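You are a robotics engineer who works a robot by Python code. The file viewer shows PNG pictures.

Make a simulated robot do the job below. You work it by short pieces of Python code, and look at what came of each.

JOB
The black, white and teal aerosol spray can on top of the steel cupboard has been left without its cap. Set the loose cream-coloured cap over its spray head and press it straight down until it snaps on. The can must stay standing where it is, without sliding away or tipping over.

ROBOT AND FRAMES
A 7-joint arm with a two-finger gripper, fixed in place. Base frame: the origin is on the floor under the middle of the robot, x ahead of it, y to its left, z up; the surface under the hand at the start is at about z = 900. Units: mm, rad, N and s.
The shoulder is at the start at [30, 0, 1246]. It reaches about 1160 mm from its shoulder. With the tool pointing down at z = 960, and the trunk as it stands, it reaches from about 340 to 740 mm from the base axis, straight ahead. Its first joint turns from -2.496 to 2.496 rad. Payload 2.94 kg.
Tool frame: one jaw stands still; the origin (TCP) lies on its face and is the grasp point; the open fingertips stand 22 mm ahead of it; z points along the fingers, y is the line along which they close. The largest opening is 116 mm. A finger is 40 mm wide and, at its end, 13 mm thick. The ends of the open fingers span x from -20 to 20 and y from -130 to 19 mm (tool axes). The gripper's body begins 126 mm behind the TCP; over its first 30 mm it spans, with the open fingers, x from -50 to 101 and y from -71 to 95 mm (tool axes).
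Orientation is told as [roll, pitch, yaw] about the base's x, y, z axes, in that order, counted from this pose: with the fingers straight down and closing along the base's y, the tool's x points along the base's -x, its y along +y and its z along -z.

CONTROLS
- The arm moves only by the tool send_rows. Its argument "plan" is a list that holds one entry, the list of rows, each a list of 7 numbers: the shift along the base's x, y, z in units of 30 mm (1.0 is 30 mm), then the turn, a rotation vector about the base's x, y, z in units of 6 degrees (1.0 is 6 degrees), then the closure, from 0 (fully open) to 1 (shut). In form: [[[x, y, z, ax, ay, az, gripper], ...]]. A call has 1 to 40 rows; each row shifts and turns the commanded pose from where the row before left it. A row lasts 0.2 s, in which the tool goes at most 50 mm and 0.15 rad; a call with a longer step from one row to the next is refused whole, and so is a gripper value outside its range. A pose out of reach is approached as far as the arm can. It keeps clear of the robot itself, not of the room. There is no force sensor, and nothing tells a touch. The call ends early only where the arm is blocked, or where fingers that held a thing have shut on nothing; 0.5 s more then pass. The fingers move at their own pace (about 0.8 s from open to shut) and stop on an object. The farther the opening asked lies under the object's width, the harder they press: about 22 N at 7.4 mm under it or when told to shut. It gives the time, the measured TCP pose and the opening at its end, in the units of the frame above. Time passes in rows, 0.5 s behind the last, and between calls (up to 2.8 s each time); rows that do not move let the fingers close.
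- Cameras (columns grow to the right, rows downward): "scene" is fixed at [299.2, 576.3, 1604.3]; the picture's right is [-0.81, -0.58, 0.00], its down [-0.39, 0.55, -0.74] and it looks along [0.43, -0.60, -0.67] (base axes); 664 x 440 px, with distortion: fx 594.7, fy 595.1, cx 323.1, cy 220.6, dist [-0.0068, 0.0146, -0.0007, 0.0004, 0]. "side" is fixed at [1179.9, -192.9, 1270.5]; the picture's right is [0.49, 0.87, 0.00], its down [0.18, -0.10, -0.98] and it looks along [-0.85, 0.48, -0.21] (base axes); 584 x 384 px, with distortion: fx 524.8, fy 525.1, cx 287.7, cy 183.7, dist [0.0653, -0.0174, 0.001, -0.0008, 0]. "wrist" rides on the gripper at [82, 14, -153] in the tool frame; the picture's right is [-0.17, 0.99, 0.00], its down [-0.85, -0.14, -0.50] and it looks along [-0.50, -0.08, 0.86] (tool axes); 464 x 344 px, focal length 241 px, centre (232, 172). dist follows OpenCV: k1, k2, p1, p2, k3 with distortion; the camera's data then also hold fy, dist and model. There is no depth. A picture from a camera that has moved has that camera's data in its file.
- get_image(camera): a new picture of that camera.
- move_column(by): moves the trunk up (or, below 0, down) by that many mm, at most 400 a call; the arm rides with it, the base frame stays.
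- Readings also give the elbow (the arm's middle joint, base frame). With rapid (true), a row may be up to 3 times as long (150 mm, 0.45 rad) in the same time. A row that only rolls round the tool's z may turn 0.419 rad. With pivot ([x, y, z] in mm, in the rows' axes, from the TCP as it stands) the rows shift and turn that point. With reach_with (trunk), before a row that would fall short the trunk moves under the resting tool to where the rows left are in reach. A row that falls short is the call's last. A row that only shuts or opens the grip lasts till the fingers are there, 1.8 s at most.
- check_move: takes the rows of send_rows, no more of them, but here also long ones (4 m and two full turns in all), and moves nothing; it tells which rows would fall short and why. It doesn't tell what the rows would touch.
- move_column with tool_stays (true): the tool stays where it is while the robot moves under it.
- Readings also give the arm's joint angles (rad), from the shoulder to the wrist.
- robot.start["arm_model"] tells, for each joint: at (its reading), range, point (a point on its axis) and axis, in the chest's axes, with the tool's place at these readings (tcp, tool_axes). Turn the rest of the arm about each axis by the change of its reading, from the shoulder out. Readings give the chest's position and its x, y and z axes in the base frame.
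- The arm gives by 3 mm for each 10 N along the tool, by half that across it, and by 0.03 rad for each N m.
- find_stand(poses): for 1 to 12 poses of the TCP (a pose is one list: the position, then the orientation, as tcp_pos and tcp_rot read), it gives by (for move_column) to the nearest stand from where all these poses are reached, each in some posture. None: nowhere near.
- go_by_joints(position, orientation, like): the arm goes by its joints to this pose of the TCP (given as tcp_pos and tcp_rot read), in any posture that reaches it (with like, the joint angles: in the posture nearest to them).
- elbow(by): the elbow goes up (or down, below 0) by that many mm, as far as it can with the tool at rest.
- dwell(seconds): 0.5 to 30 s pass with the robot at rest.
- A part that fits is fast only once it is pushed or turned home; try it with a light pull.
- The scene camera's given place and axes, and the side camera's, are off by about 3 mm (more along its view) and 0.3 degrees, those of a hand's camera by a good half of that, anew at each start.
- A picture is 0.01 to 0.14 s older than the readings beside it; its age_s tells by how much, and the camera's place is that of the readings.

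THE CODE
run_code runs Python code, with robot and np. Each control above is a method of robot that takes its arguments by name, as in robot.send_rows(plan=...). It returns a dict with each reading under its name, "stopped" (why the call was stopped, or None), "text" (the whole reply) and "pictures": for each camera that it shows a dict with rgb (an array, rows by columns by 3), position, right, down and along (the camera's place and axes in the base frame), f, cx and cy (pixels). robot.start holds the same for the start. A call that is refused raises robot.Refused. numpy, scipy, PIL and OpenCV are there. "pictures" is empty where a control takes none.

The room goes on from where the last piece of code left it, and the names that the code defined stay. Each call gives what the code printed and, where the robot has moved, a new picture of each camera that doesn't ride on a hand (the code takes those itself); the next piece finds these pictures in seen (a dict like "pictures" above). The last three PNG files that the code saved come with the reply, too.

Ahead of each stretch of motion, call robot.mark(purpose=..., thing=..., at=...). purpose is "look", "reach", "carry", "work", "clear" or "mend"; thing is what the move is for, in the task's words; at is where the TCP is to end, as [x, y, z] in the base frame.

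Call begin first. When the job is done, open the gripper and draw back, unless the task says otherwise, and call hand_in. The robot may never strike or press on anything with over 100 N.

Request:
begin()

```text
The code runs in /workdir/runs/start0.
time: 0.0
tcp_pos: [488.8, 230.2, 1282.2]
tcp_rot: [-0.002, 0.001, -0.001]
width: 116.0
joint angles: [-0.487, 0.168, 0.021, 0.365, -0.04, 0.394, 0.483]
elbow: [314.9, 139.2, 1706.6]
trunk travel left (down, up): [-424.0, 66.0]
chest position: [2.3, 0.3, 1330.1]
chest axes: [[1.0, 0.0, -0.0016], [0.0, 1.0, -0.0008], [0.0016, 0.0008, 1.0]]
at 0 s; pictures: scene, side
```

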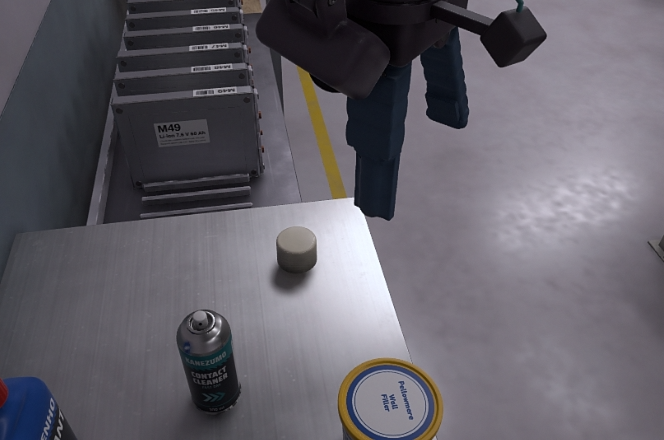

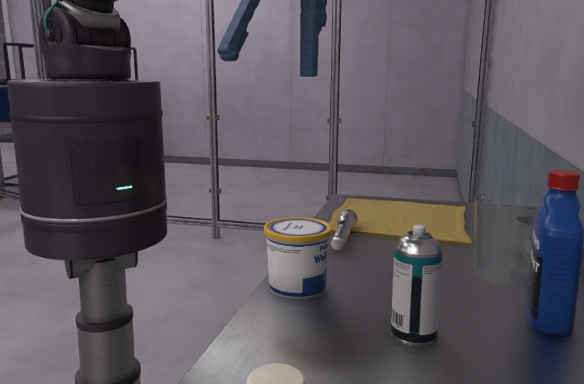

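```python
from PIL import Image
import cv2
print({k:(v if k not in('pictures',) else None) for k,v in robot.start.items()})
P={}
for c in ['scene','side','wrist']:
    r=robot.get_image(camera=c)
    P[c]=r['pictures'][c]
    print(c,{k:v for k,v in P[c].items() if k!='rgb'})
def save(p,name,box=None,s=2):
    im=Image.fromarray(p['rgb'] if isinstance(p,dict) else p)
    if box: im=im.crop(box)
    im=im.resize((im.width*s,im.height*s),Image.BICUBIC)
    im.save(name)
save(P['scene'],'a.png',None,2);save(P['side'],'b.png',None,2);save(P['wrist'],'c.png',None,2)
```

```text
{'stopped': None, 'text': 'time: 0.0\ntcp_pos: [488.8, 230.2, 1282.2]\ntcp_rot: [-0.002, 0.001, -0.001]\nwidth: 116.0\njoint angles: [-0.487, 0.168, 0.021, 0.365, -0.04, 0.394, 0.483]\nelbow: [314.9, 139.2, 1706.6]\ntrunk travel left (down, up): [-424.0, 66.0]\nchest position: [2.3, 0.3, 1330.1]\nchest axes: [[1.0, 0.0, -0.0016], [0.0, 1.0, -0.0008], [0.0016, 0.0008, 1.0]]', 'time': 0.0, 'tcp_pos': [488.8, 230.2, 1282.2], 'tcp_rot': [-0.002, 0.001, -0.001], 'width': 116.0, 'joint angles': [-0.487, 0.168, 0.021, 0.365, -0.04, 0.394, 0.483], 'elbow': [314.9, 139.2, 1706.6], 'trunk travel left (down, up)': [-424.0, 66.0], 'chest position': [2.3, 0.3, 1330.1], 'chest axes': [[1.0, 0.0, -0.0016], [0.0, 1.0, -0.0008], [0.0016, 0.0008, 1.0]], 'pictures': None, 'arm_model': {'at': [-0.48782, 0.16773, 0.02129, 0.36425, -0.04049, 0.39357, 0.48276], 'range': [[-2.46091, 2.46091], [-0.41888, 0.64577], [-0.62832, 0.62832], [-0.29671, 0.64577], [-2.86234, 2.86234], [-0.68068, 0.68068], [-3.00197, 3.00197]], 'point': [[28.0, -1.1, -84.0], [57.6, 14.6, 132.7], [116.1, 44.0, 252.3], [312.1, 137.7, 377.3], [368.0, 167.0, 351.5], [484.1, 227.8, 217.6], [484.3, 227.9, 157.6]], 'axis': [[0.0016, 0.0008, -1.0], [-1.406, 2.6501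, 0.0], [1.5494, 0.822, -0.9611], [-1.8007, 3.5686, 0.1494], [0.8201, 0.4296, -0.378], [-1.3924, 2.6573, -0.0006], [0.0021, 0.0009, -1.0]], 'slides': [False, False, False, False, False, False, False], 'tcp': [484.7, 228.0, -45.4], 'tool_axes': [[-1.0, 0.0001, -0.0021], [0.0001, 1.0, 0.0009], [0.0021, 0.0009, -1.0]]}}
scene {'position': array([ 299.2,  576.3, 1604.3]), 'right': array([-0.8123, -0.5832,  0.    ]), 'down': array([-0.3913,  0.545 , -0.7416]), 'along': array([ 0.4325, -0.6024, -0.6709]), 'f': 594.7, 'cx': 323.1, 'cy': 220.6, 'fy': 595.1, 'dist': array([-0.0068,  0.0146, -0.0007,  0.0004,  0.    ]), 'model': 'radial', 'age_s': 0.031}
side {'position': array([1179.9, -192.9, 1270.5]), 'right': array([0.4949, 0.869 , 0.    ]), 'down': array([ 0.1824, -0.1039, -0.9777]), 'along': array([-0.8496,  0.4838, -0.2099]), 'f': 524.8, 'cx': 287.7, 'cy': 183.7, 'fy': 525.1, 'dist': array([ 0.0653, -0.0174,  0.001 , -0.0008,  0.    ]), 'model': 'radial', 'age_s': 0.047}
wrist {'position': array([ 406.2,  243.4, 1434.5]), 'right': array([ 0.1653,  0.9863, -0.0029]), 'down': array([ 0.8529, -0.1415,  0.5026]), 'along': array([ 0.4952, -0.0856, -0.8645]), 'f': 241.0, 'cx': 232.0, 'cy': 172.0, 'age_s': 0.041}
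at 0 s; pictures: a.png, b.png, c.png
```

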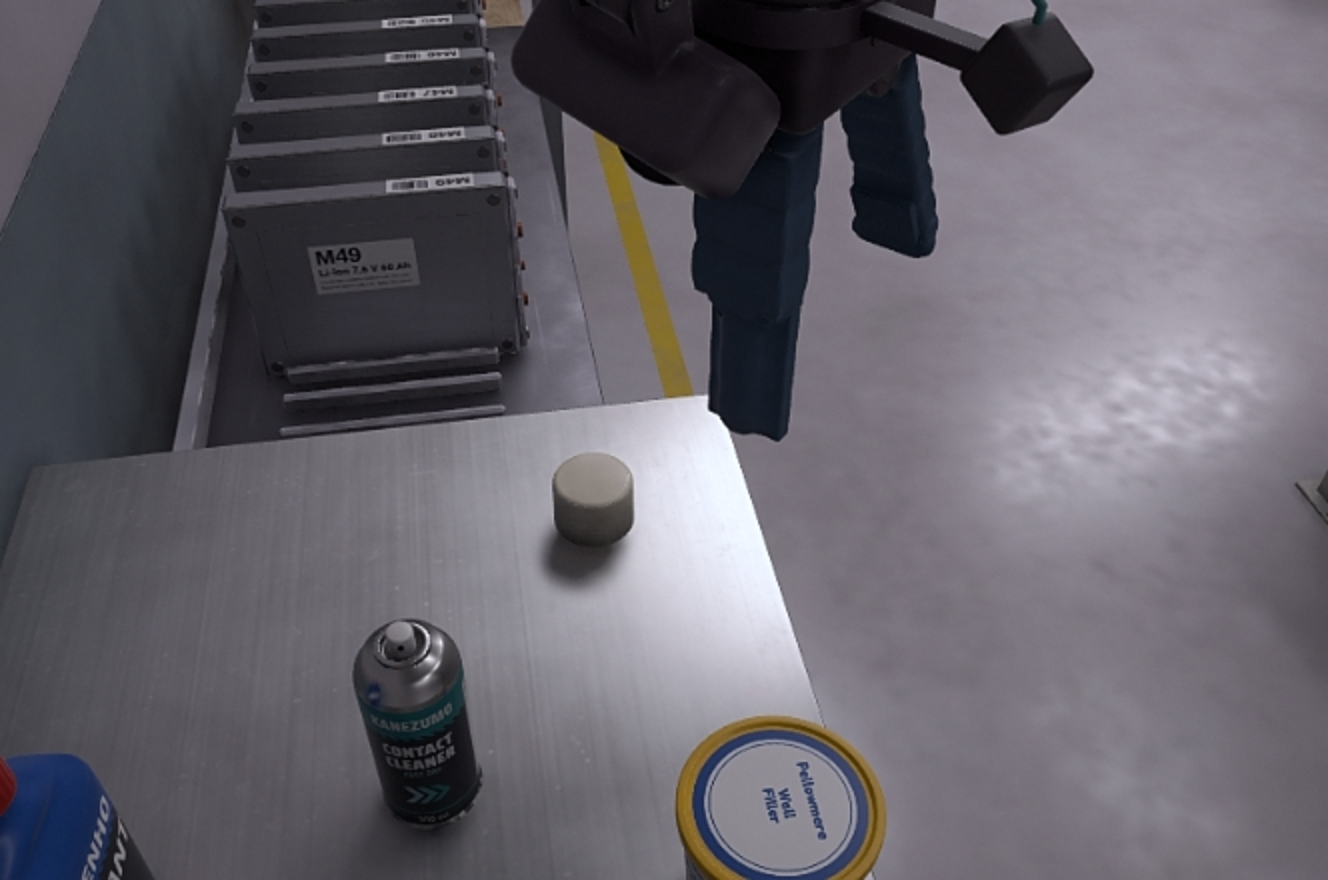

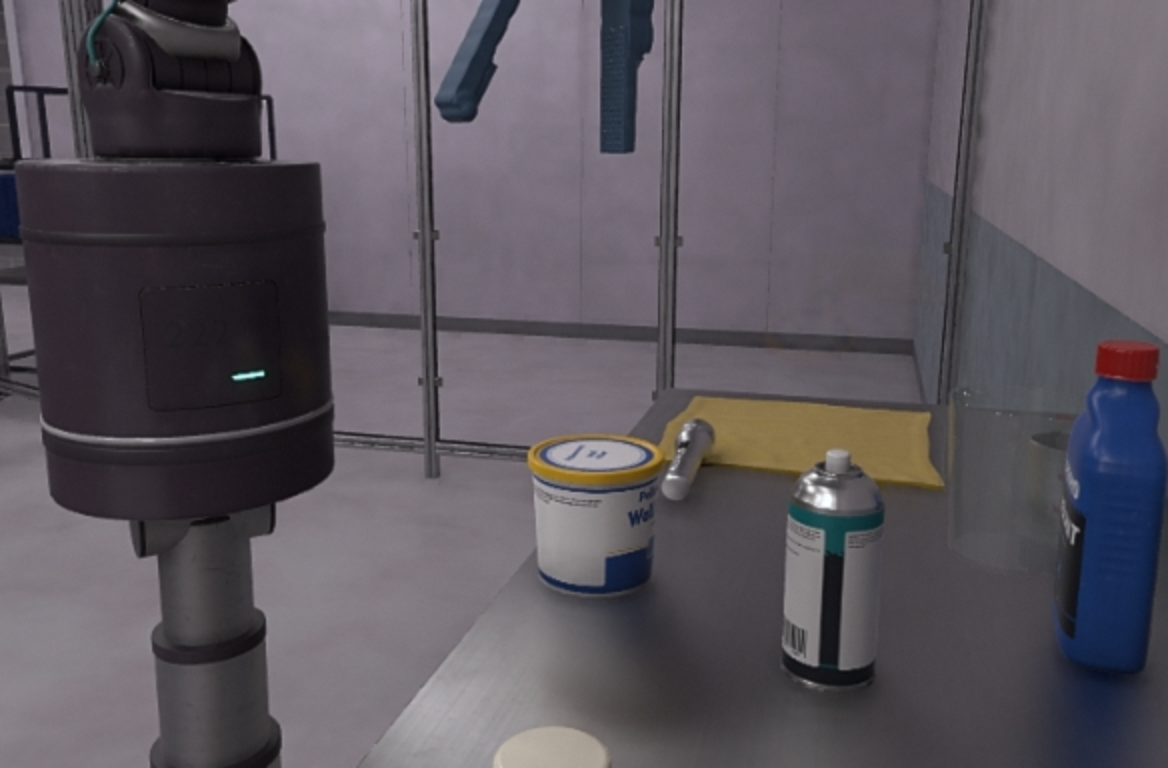

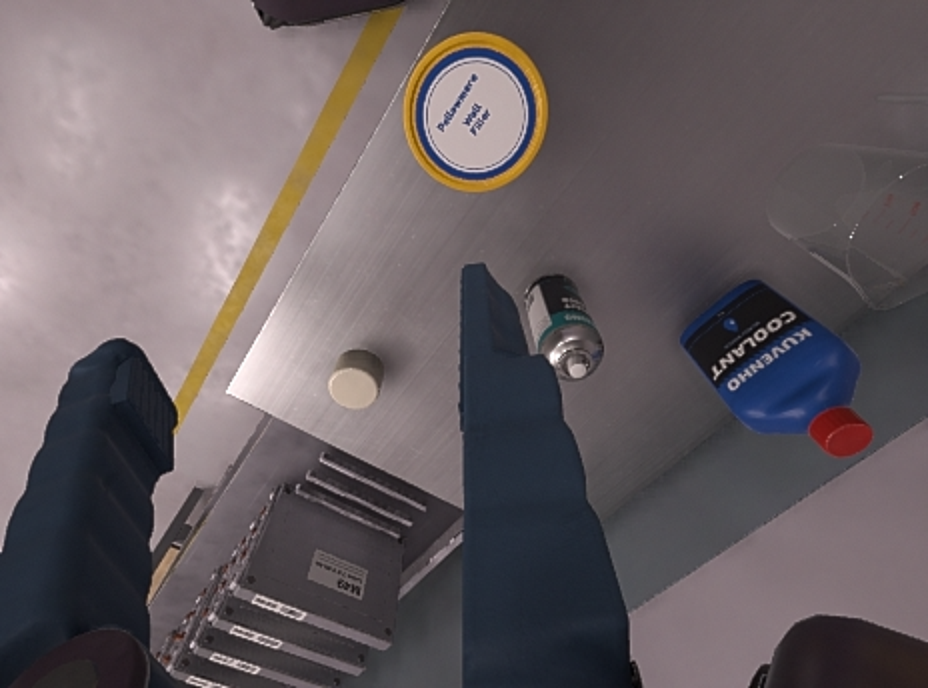

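```python
def crop(p,box,s):
    im=Image.fromarray(p['rgb']).crop(box); return im.resize((im.width*s,im.height*s),Image.BICUBIC)
def row(ims,name):
    W=sum(i.width for i in ims);H=max(i.height for i in ims)
    o=Image.new('RGB',(W,H));x=0
    for i in ims:o.paste(i,(x,0));x+=i.width
    o.save(name)
row([crop(P['scene'],(165,300,255,425),7),crop(P['side'],(375,220,455,350),7)],'a.png')
row([crop(P['scene'],(265,215,330,285),8),crop(P['side'],(240,350,315,384),8)],'b.png')
row([crop(P['wrist'],(150,160,205,215),10),crop(P['wrist'],(250,130,315,200),10)],'c.png')
```

```text
at 0 s; pictures: a.png, b.png, c.png
```

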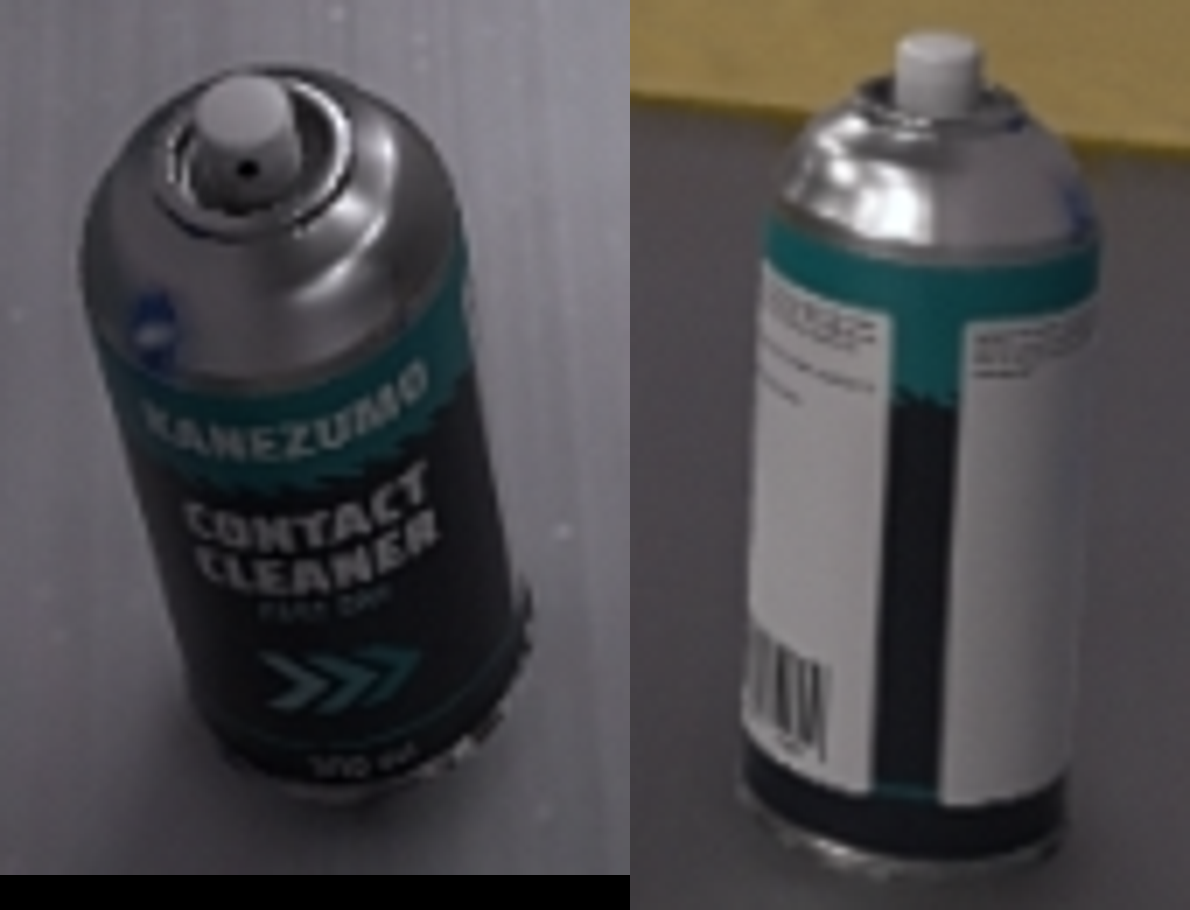

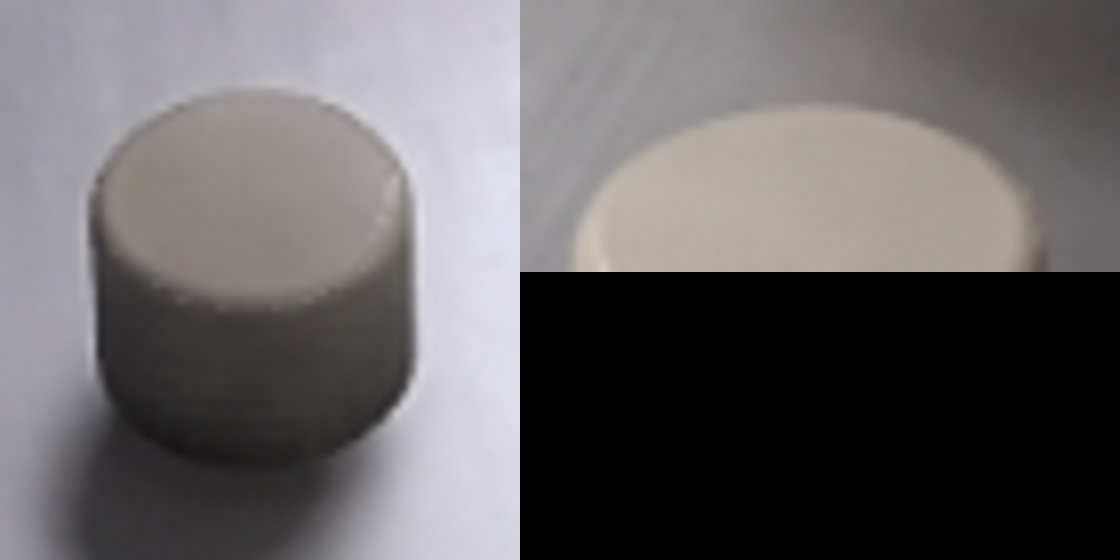

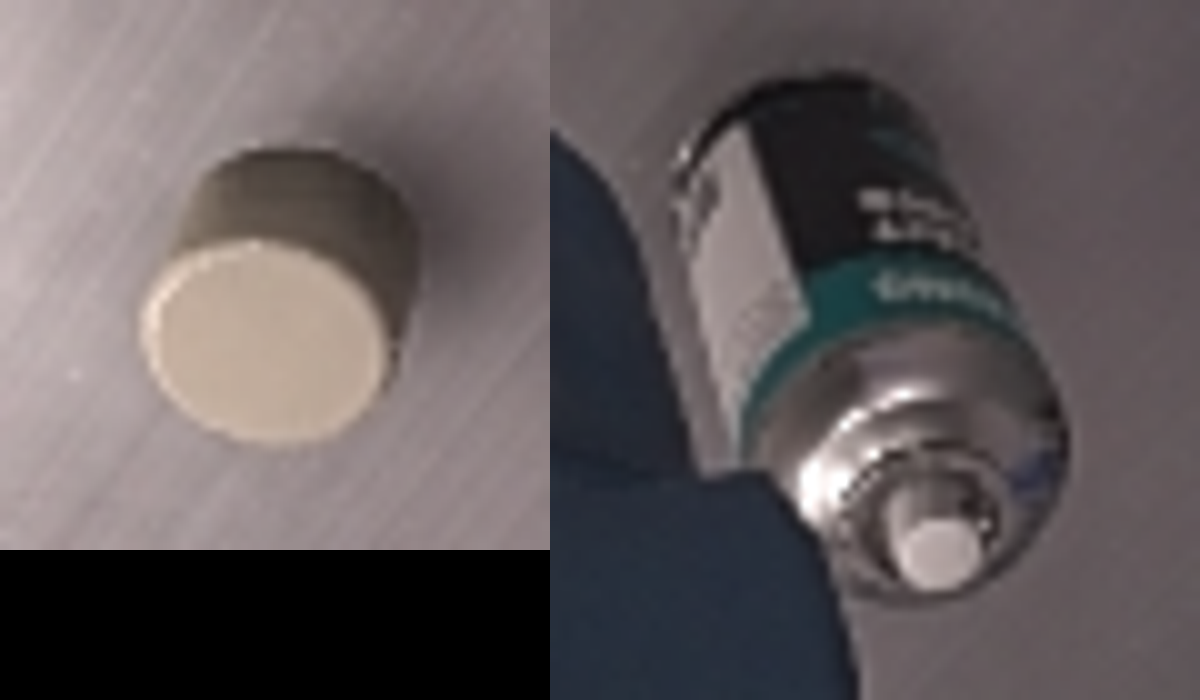

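```python
from scipy.optimize import least_squares
from scipy.spatial.transform import Rotation as Rot
# continuous pixel coords (pixel centre at +0.5)
def proj(c,X):
    X=np.atleast_2d(X)-c['position']
    x=X@c['right']/(X@c['along']);y=X@c['down']/(X@c['along'])
    if 'dist' in c:
        k1,k2,p1,p2,k3=c['dist'];r2=x*x+y*y;k=1+k1*r2+k2*r2**2+k3*r2**3
        x,y=x*k+2*p1*x*y+p2*(r2+2*x*x),y*k+p1*(r2+2*y*y)+2*p2*x*y
    return np.c_[c['f']*x+c['cx'],c.get('fy',c['f'])*y+c['cy']]
def ray(c,u,v):
    x=(u-c['cx'])/c['f'];y=(v-c['cy'])/c.get('fy',c['f'])
    if 'dist' in c:
        x,y=cv2.undistortPoints(np.array([[[x,y]]],float),np.eye(3),np.array(c['dist']))[0,0]
    d=c['along']+x*c['right']+y*c['down'];return d/np.linalg.norm(d)
def tri(obs):
    A=np.zeros((3,3));b=np.zeros(3)
    for c,u,v in obs:
        d=ray(c,u,v);M=np.eye(3)-np.outer(d,d);A+=M;b+=M@c['position']
    X=np.linalg.solve(A,b)
    return X,[np.round(proj(c,X)[0]-[u,v],2) for c,u,v in obs]
def onz(c,u,v,z):
    d=ray(c,u,v);return c['position']+d*(z-c['position'][2])/d[2]
S,D,W=P['scene'],P['side'],P['wrist']
head=[(S,165+243/7,300+111/7),(D,375+(939-630)/7,220+45/7),(W,250+(940-550)/10,130+555/10)]
print(tri(head),tri(head[:2]),tri(head[1:]),tri(head[::2]),sep='\n')
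cap=[(S,265+252/8,215+192/8),(D,240+(812-520)/8,350+232/8),(W,150+265/10,160+343/10)]
print(tri(cap),tri(cap[:2]),tri(cap[1:]),tri(cap[::2]),sep='\n')
corner=[(S,354.5,197.7),(W,113,196)]
print(tri(corner))
tub=[(S,390.5,403),(D,298.5,227),(W,238,56)]
print(tri(tub))
```

```text
(array([ 667.15227268,  305.98106523, 1062.000743  ]), [array([1.02, 0.84]), array([-0.03,  0.1 ]), array([0.26, 0.82])])
(array([ 668.24707912,  305.67222599, 1062.49960446]), [array([ 0.47, -0.04]), array([ 0.39, -0.02])])
(array([ 666.1178206 ,  306.20689996, 1061.54660574]), [array([-0.46,  0.2 ]), array([0.31, 0.21])])
(array([ 667.65286697,  305.8431825 , 1061.20981063]), [array([0.89, 1.  ]), array([0.11, 0.82])])
(array([729.08163153,  48.66815838, 947.15244544]), [array([0.49, 1.48]), array([-1.16, -0.31]), array([0.16, 1.08])])
(array([731.26994174,  48.10151074, 948.39648603]), [array([-0.41,  0.16]), array([-0.66, -0.19])])
(array([727.40950569,  49.57230261, 945.6168928 ]), [array([-1.15, -0.02]), array([0.45, 0.13])])
(array([727.0664584 ,  49.6449765 , 949.80325547]), [array([1.08, 1.14]), array([0.1, 1. ])])
(array([ 747.56921747, -154.17376472,  885.24148496]), [array([1.53, 1.41]), array([0.22, 1.37])])
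(array([ 442.66618319,  246.56476512, 1011.55903564]), [array([1.  , 1.55]), array([-0.79, -0.34]), array([0.52, 1.66])])
at 0 s; pictures: none, as the robot has not moved
```

```python
def grab(cam,n=6):
    L=[robot.get_image(camera=cam)['pictures'][cam] for _ in range(n)]
    p=dict(L[-1]);p['fl']=np.mean([l['rgb'].astype(float) for l in L],0);p['rgb']=p['fl'].round().astype(np.uint8)
    p['noise']=np.std([l['rgb'].astype(float) for l in L],0).mean()
    return p
S0,D0,W0=[grab(c) for c in ['scene','side','wrist']]
print(S0['noise'],D0['noise'],W0['noise'])
print(robot.get_image(camera='side')['text'])
def gam(p,g=0.6):
    q=dict(p);q['rgb']=(255*(p['rgb']/255.)**g).astype(np.uint8);return q
row([crop(gam(D0),(205,0,345,90),8)],'a.png')
row([crop(gam(S0),(330,20,490,230),5)],'b.png')
row([crop(gam(W0),(0,110,340,344),4)],'c.png')
```

```text
0.662721736862609 0.663204547691919 4.296690993031644
taken
at 0 s; pictures: a.png, b.png, c.png
```

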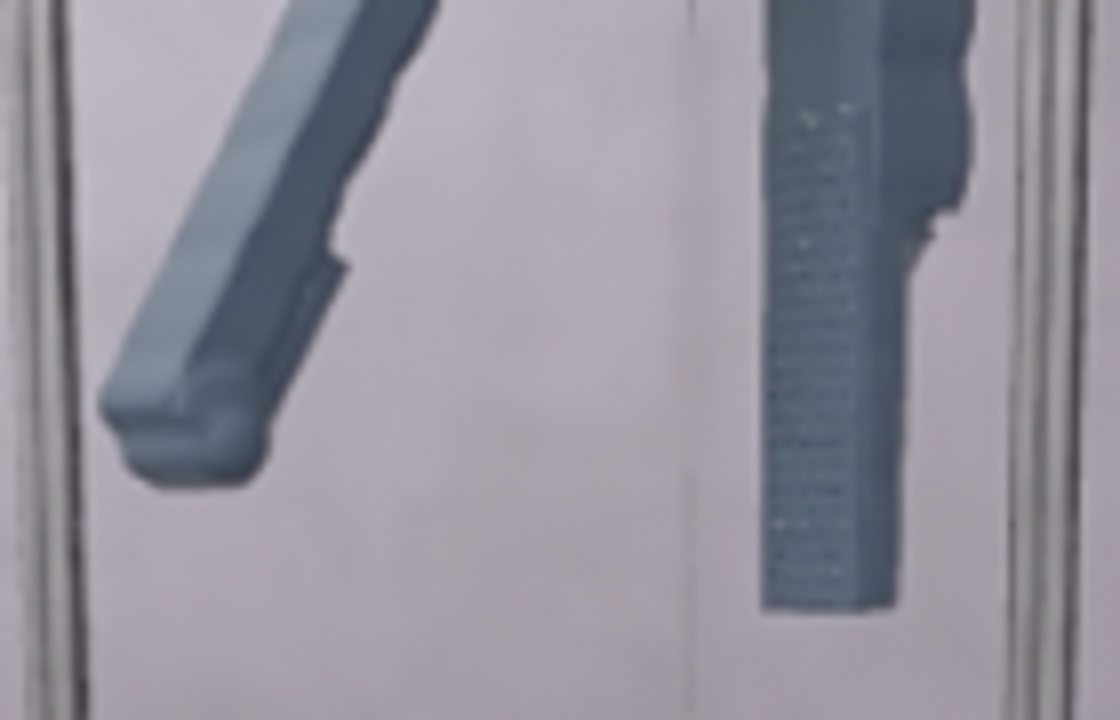

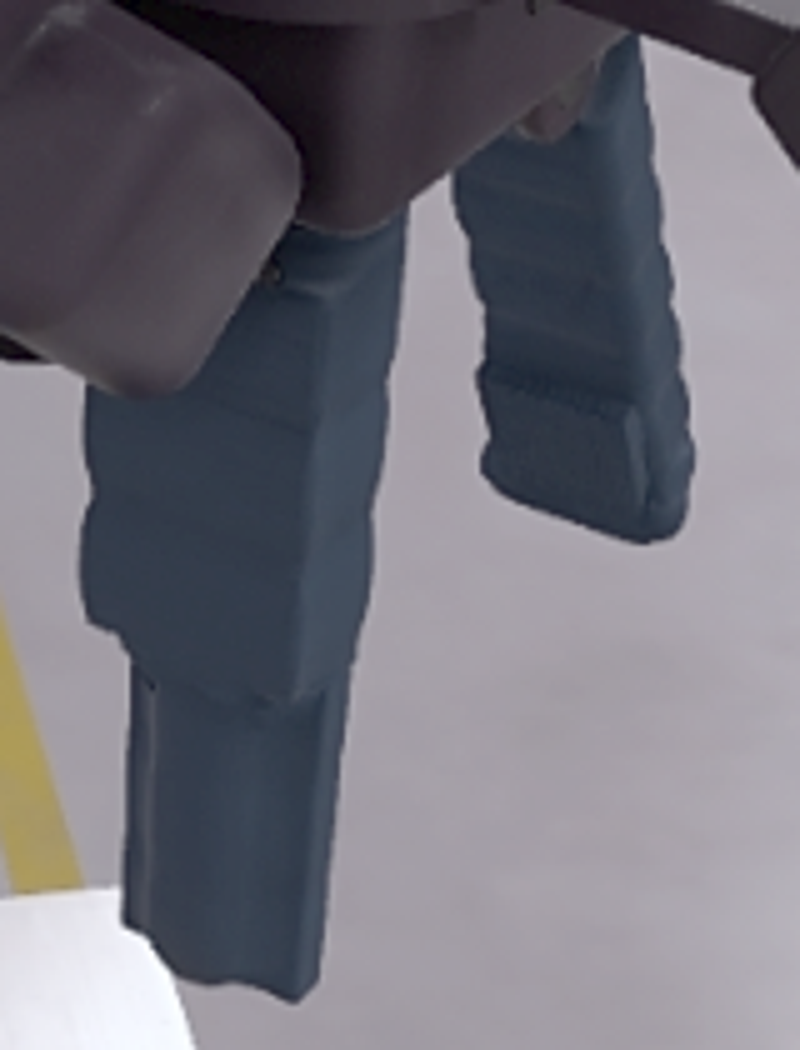

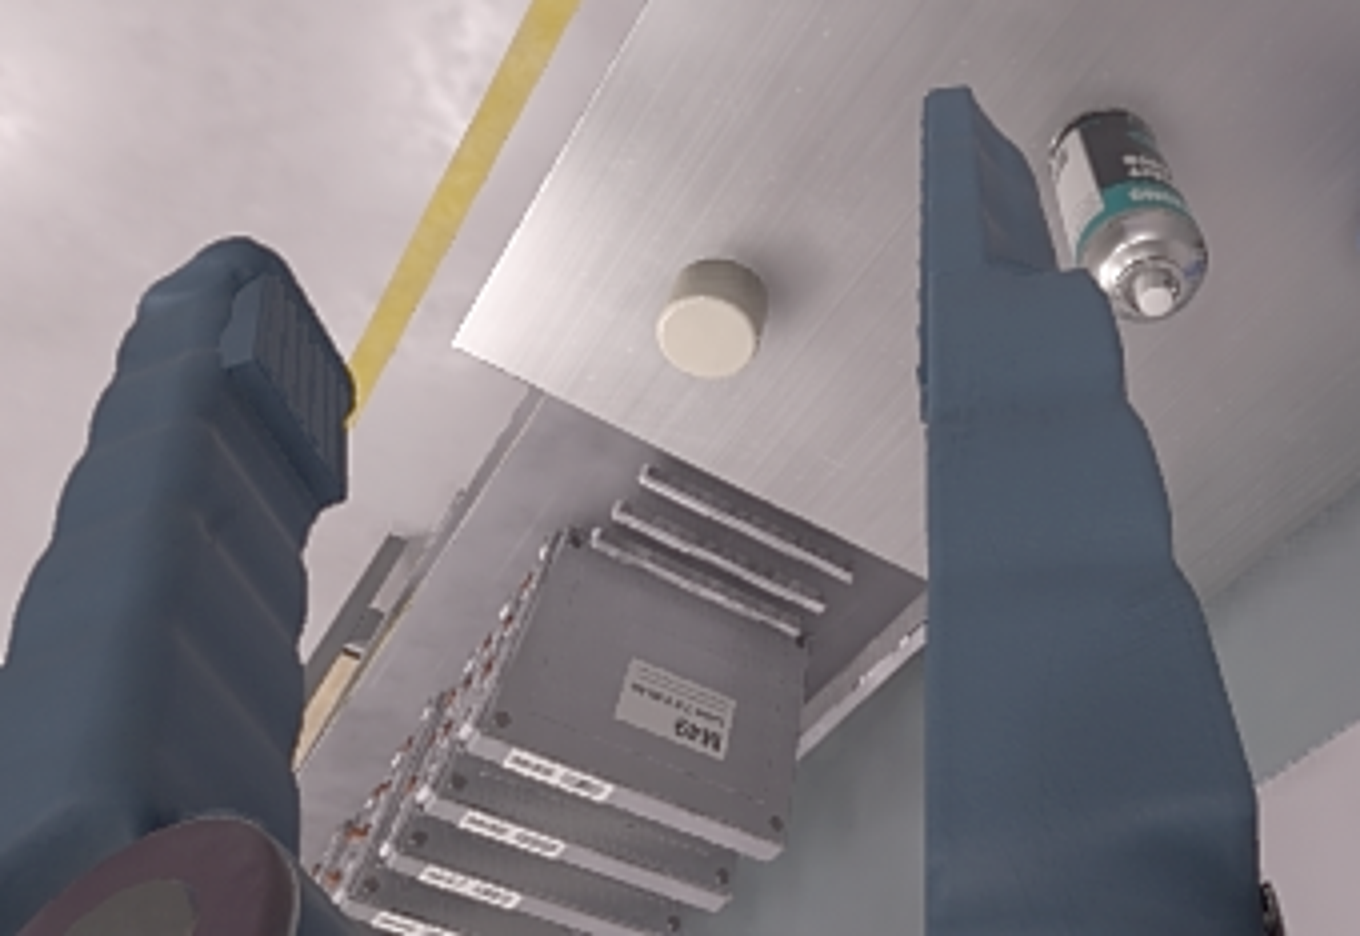

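```python
R0=np.diag([-1,1,-1.])
def Rtool(rot): return Rot.from_euler('xyz',rot).as_matrix()@R0
tcp=np.array(robot.start['tcp_pos']);Rt=Rtool(robot.start['tcp_rot'])
def onplane(c,u,v,p,n):
    d=ray(c,u,v);return c['position']+d*((p-c['position'])@n)/(d@n)
def tl(X):return np.round(Rt.T@(X-tcp),1)
ex=np.array([1.,0,0])
for nm,u,v,dx in [('pad top',205+347/8,265/8,17),('pad bot',205+272/8,420/8,17),('tip',205+235/8,488/8,17),('back',205+100/8,405/8,-20),('back up',205+290/8,0,-20),('fix far',205+762/8,610/8,-20),('fix near',205+858/8,610/8,20),('fix near back',205+897/8,610/8,20),('fix far up',205+765/8,130/8,-20),('fix near up',205+865/8,110/8,20)]:
    print(nm,tl(onplane(D0,u,v,tcp+dx*ex,ex)))
# scene/wrist
for nm,a,b in [('pad top -x',(330+625/5,20+415/5),(252/4,110+365/4)),('pad bot -x',(330+640/5,20+510/5),(262/4,110+275/4)),('pad top +x',(330+478/5,20+378/5),(346/4,110+498/4)),('pad bot +x',(330+483/5,20+470/5),(350/4,110+400/4)),('fix tip in -x',(330+320/5,20+978/5),(925/4,110+92/4)),('fix tip out -x',(330+299/5,20+1002/5),(970/4,110+88/4))]:
    X,e=tri([(S0,*a),(W0,*b)]);print(nm,tl(X),e)
```

```text
pad top [ -17.1 -100.9  -37.8]
pad bot [ -17.1 -115.4  -12. ]
tip [ -17.1 -122.5   -0.8]
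back [  19.9 -131.5  -15.2]
back up [ 20.  -93.4 -84.5]
fix far [20.   4.2 20. ]
fix near [-20.    0.9  19.7]
fix near back [-20.    9.4  19.7]
fix far up [ 20.1   4.1 -67.9]
fix near up [-19.9   1.1 -67.8]
pad top -x [ 19.7 -88.7 -49.8] [array([0.86, 0.8 ]), array([0.31, 1.92])]
pad bot -x [  19.2 -105.5  -21.7] [array([0.96, 0.55]), array([0.64, 1.49])]
pad top +x [-12.1 -96.  -42.1] [array([0.79, 1.51]), array([-0.47,  2.57])]
pad bot +x [ -15.3 -112.9  -12.3] [array([1.75, 1.98]), array([0.23, 3.43])]
fix tip in -x [17.9  1.6 16.6] [array([0.92, 0.6 ]), array([0.34, 1.21])]
fix tip out -x [18.2  9.9 15.6] [array([0.48, 0.32]), array([0.17, 0.64])]
at 0 s; pictures: none, as the robot has not moved
```

```python
from scipy.ndimage import map_coordinates, gaussian_filter1d
from PIL import ImageDraw
def circ(x,y,z,r,a):return np.c_[x+r*np.cos(a),y+r*np.sin(a),np.full(len(a),z)]
def az(c,x,y):return np.arctan2(c['position'][1]-y,c['position'][0]-x)
def sil(c,x,y,r0,r1,z0,z1,side,t):
    d=np.hypot(c['position'][0]-x,c['position'][1]-y);r=r0+(r1-r0)*t
    a=az(c,x,y)+side*np.arccos(r/d)
    return np.c_[x+r*np.cos(a),y+r*np.sin(a),z0+(z1-z0)*t]
def edges(c,uv,w=2.5):
    im=c.get('fl',c['rgb'].astype(float))
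    T=np.gradient(uv,axis=0);T/=np.linalg.norm(T,axis=1)[:,None];N=np.c_[-T[:,1],T[:,0]]
    s=np.arange(-w-1,w+1.01,0.1);out=[];st=[]
    for p,n,t in zip(uv,N,T):
        pr=0
        for o in(-0.7,0,0.7):
            q=p+o*t+s[:,None]*n-0.5
            pr=pr+np.stack([map_coordinates(im[...,k],[q[:,1],q[:,0]],order=1,mode='nearest') for k in range(3)],1)/3
        g=np.linalg.norm(gaussian_filter1d(pr,5,axis=0,order=1),axis=1)*10
        i=10+np.argmax(g[10:-10]);out.append(p+s[i]*n)
        ok=10<i<len(s)-11 and 1<p[0]<im.shape[1]-1 and 1<p[1]<im.shape[0]-1
        st.append(g[i] if ok else 0)
    return np.array(out),N,np.array(st)
def over(c,curves,box=None,s=8,pts=None,g=0.8):
    U=[proj(c,X) for X in curves]
    if box is None:
        A=np.vstack(U);box=(int(A[:,0].min())-8,int(A[:,1].min())-8,int(A[:,0].max())+9,int(A[:,1].max())+9)
    im=crop(gam(c,g),box,s);d=ImageDraw.Draw(im)
    for u in U:
        for p in (u-box[:2])*s:d.ellipse([p[0]-1,p[1]-1,p[0]+1,p[1]+1],fill='red')
    if pts is not None:
        for p in (pts-box[:2])*s:d.ellipse([p[0]-1,p[1]-1,p[0]+1,p[1]+1],fill='lime')
    return im
A=np.radians
def capcurves(c,p):
    x,y,zt,zb,rt,rb=p;a=az(c,x,y);f=3.
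    el=np.arctan2(c['position'][2]-zt,np.hypot(c['position'][0]-x,c['position'][1]-y))
    an=a+A(np.linspace(100,260,25))
    # fillet silhouette
    C=circ(x,y,zt-f,rt-f,an);V=c['position']-C;er=np.c_[np.cos(an),np.sin(an),0*an]
    ph=np.arctan2(-(V*er).sum(1),V[:,2])
    top=C+f*(np.cos(ph)[:,None]*er+np.sin(ph)[:,None]*[0,0,1])
    t=np.linspace(.12,.8,8)
    return [top,circ(x,y,zb,rb,a+A(np.linspace(-75,75,25))),sil(c,x,y,rb,rt,zb,zt,1,t),sil(c,x,y,rb,rt,zb,zt,-1,t)]
def cancurves(c,p):
    x,y,zb,zl,zh,r,rh=p;a=az(c,x,y);t=np.linspace(.15,.95,14)
    return [circ(x,y,zl,r,a+A(np.linspace(-70,70,21))),sil(c,x,y,r,r,zb,zl,1,t),sil(c,x,y,r,r,zb,zl,-1,t),circ(x,y,zh,rh,a+A(np.linspace(100,260,12)))]
capp=[729,49,948,902,31.5,32];canp=[667.2,306,902,1020,1062,32.8,8]
row([over(c,capcurves(c,capp),s=7) for c in(S0,D0,W0)],'a.png')
row([over(c,cancurves(c,canp)+[circ(667.2,306,902,32.8,A(np.arange(0,360,8)))],s=7) for c in(S0,D0,W0)],'b.png')
print(tri([(D0,564,174),(W0,423,218)]))
print(robot.find_stand(poses=[[729,86,934,0,0,0],[729,86,1000,0,0,0],[720,120,1110,0,0,0],[667,338,1120,0,0,0],[667,338,1035,0,0,0]])['text'])
```

```text
(array([ 727.20386287,  515.76903662, 1123.43139737]), [array([-1.11,  1.11]), array([1.17, 1.  ])])
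by: 0.0
at 0 s; pictures: scene, side, a.png, b.png
```

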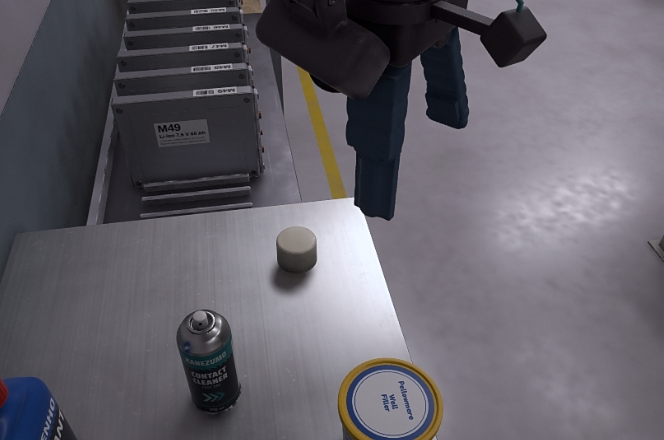

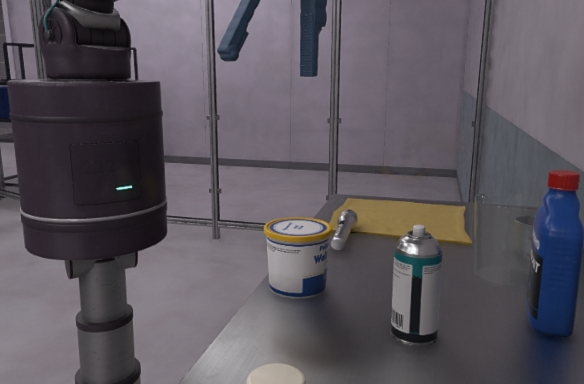

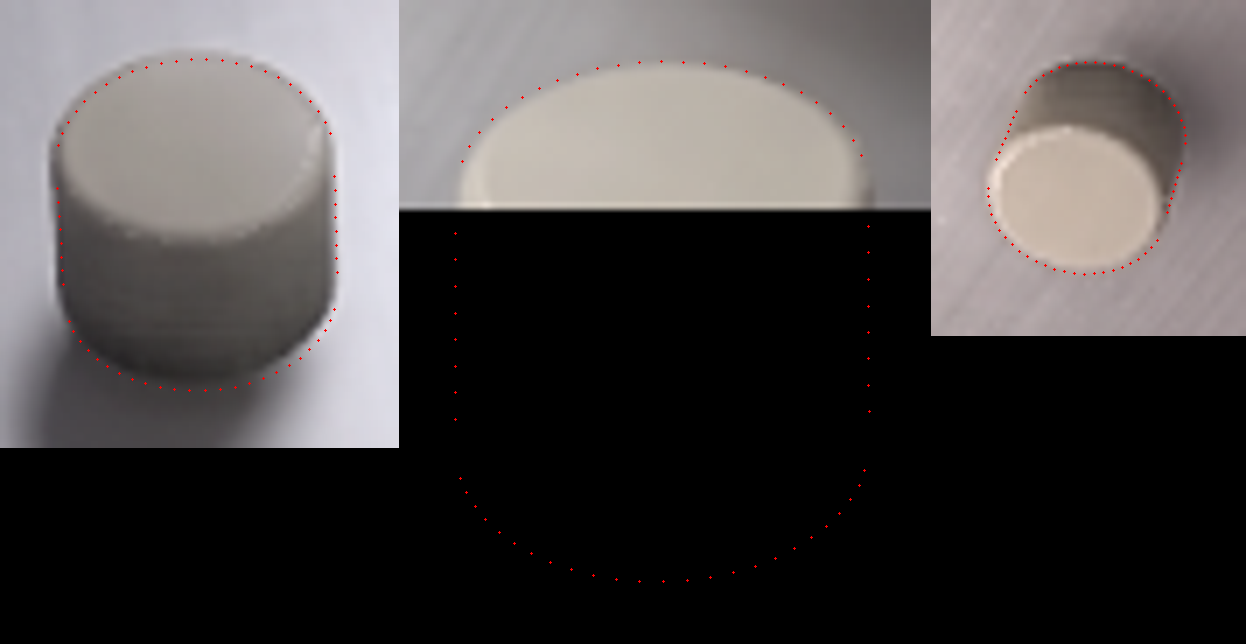

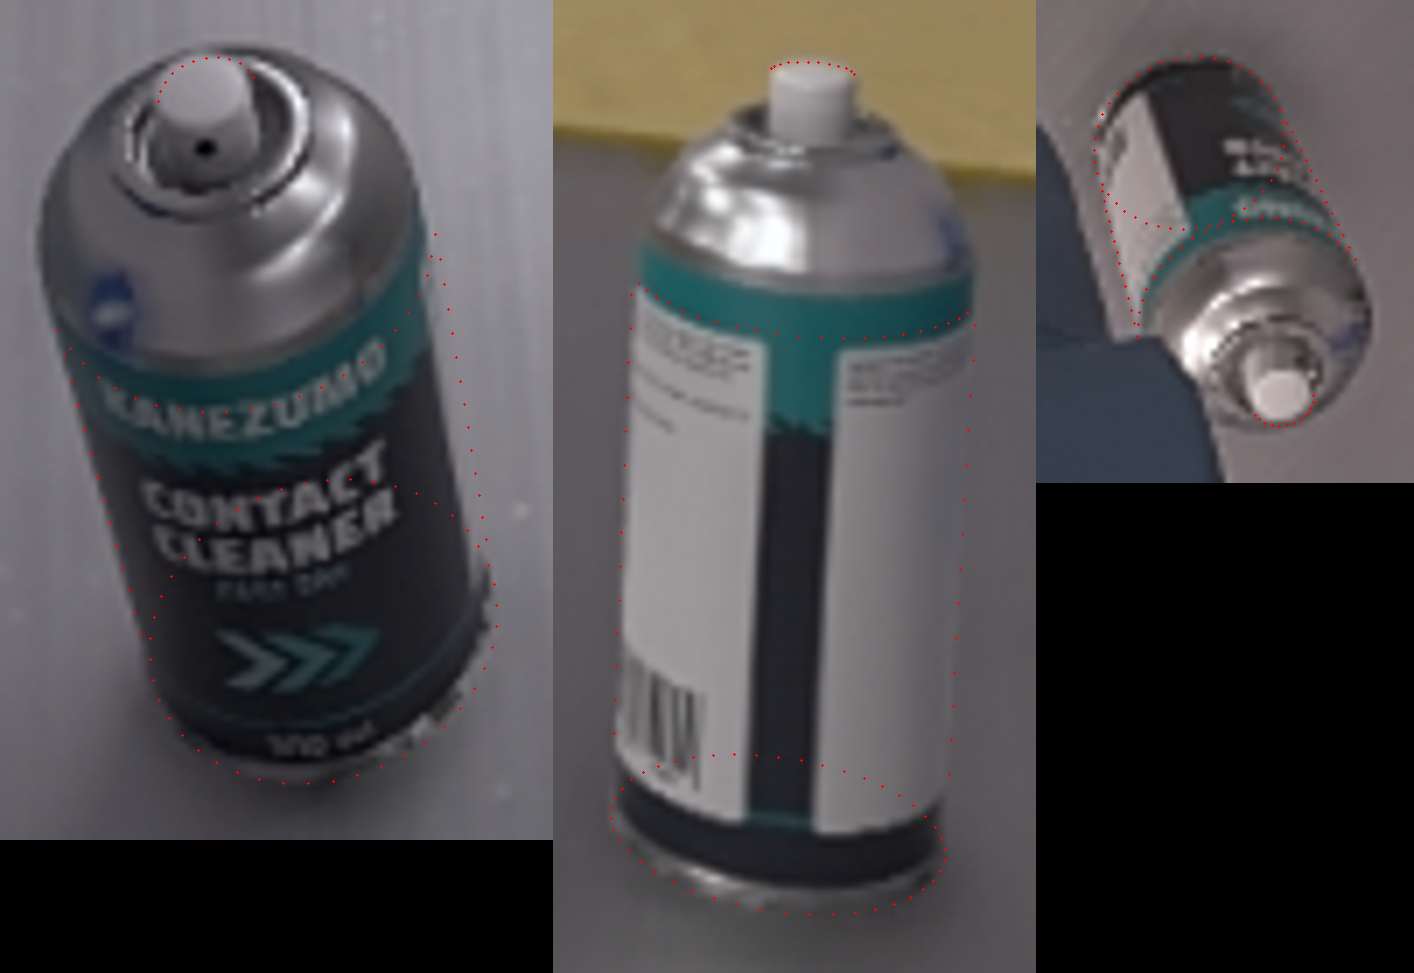

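```python
cmd=np.array(robot.start['tcp_pos'],float);grip=0.
def rows_from(pts,g0,g1,rot=(0,0,0)):
    pts=np.array(pts);d=np.diff(pts,axis=0);n=len(d)
    return [[*(d[i]/30),*(np.array(rot)/n/A(6)),float(g0+(g1-g0)*(i+1)/n)] for i in range(n)]
def ease(n):
    t=np.linspace(0,1,n+1);return 0.25*t+0.75*(0.5-0.5*np.cos(np.pi*t))
def bez(cp,n):
    from math import comb
    cp=np.array(cp,float);k=len(cp)-1;t=np.linspace(0,1,400)[:,None]
    B=sum(comb(k,i)*t**i*(1-t)**(k-i)*cp[i] for i in range(k+1))
    s=np.r_[0,np.cumsum(np.linalg.norm(np.diff(B,axis=0),axis=1))];e=ease(n)*s[-1]
    return np.stack([np.interp(e,s,B[:,j]) for j in range(3)],1)
def go(pts,g=None,rot=(0,0,0)):
    global cmd,grip,last
    g=grip if g is None else g
    R=[[float(v) for v in r] for r in rows_from(pts,grip,g,rot)]
    last=robot.send_rows(plan=[R]);cmd=np.array(pts[-1],float);grip=g
    print('cmd',cmd.round(1),{k:last[k] for k in('stopped','time','tcp_pos','tcp_rot','width')});return last
pts=bez([cmd,[700,100,1160],[729,88,1090],[729,88,995]],15)
chk=rows_from(np.vstack([pts,[[729,82,933],[729,82,1000],[715,150,1120],[667,338,1120],[667,338,1040]]]),0,.2)
t=robot.check_move(plan=[[[float(v) for v in r] for r in chk]])['text'];print(t)
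```

```text
every row is in reach
at 0 s; pictures: scene, side
```

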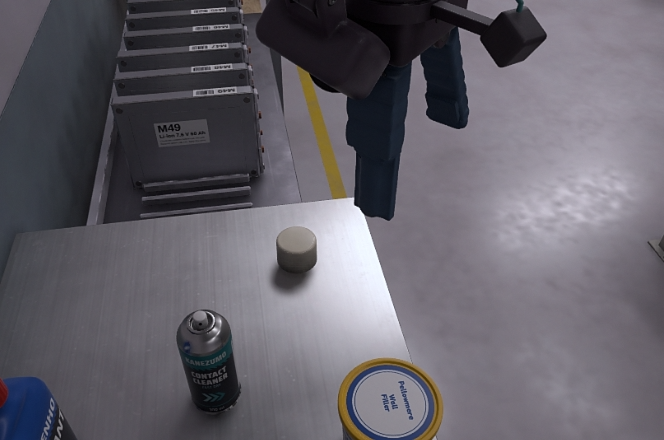

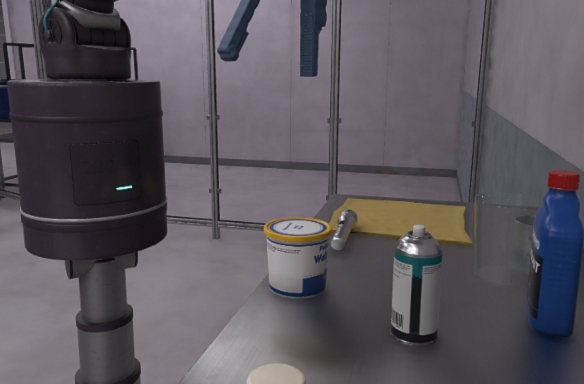

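```python
robot.mark(purpose='reach',thing='cream-coloured cap',at=[729,82,935])
r1=go(pts,0.22)
print(r1['text'])
S1,D1,W1=[grab(c) for c in ['scene','side','wrist']]
save(W1,'a.png',None,2)
row([over(c,capcurves(c,capp),s=6) for c in(S1,W1)],'b.png')
row([crop(gam(D1),(180,150,400,384),4)],'c.png')
```

```text
cmd [729.  88. 995.] {'stopped': None, 'time': 4.0, 'tcp_pos': [727.2, 86.9, 995.2], 'tcp_rot': [-0.003, -0.001, -0.003], 'width': 89.7}
time: 4.0
tcp_pos: [727.2, 86.9, 995.2]
tcp_rot: [-0.003, -0.001, -0.003]
width: 89.7
joint angles: [-0.304, 0.515, 0.124, 0.077, -0.007, 0.428, 0.061]
elbow: [521.3, 76.4, 1401.7]
joints allow a turn about the tool's z of: [2.967, -3.142]
trunk travel left (down, up): [-424.0, 66.0]
chest position: [2.3, 0.7, 1330.0]
chest axes: [[1.0, 0.0, -0.0025], [0.0, 1.0, -0.0004], [0.0025, 0.0004, 1.0]]
at 4 s; pictures: scene, side, a.png, b.png, c.png
```

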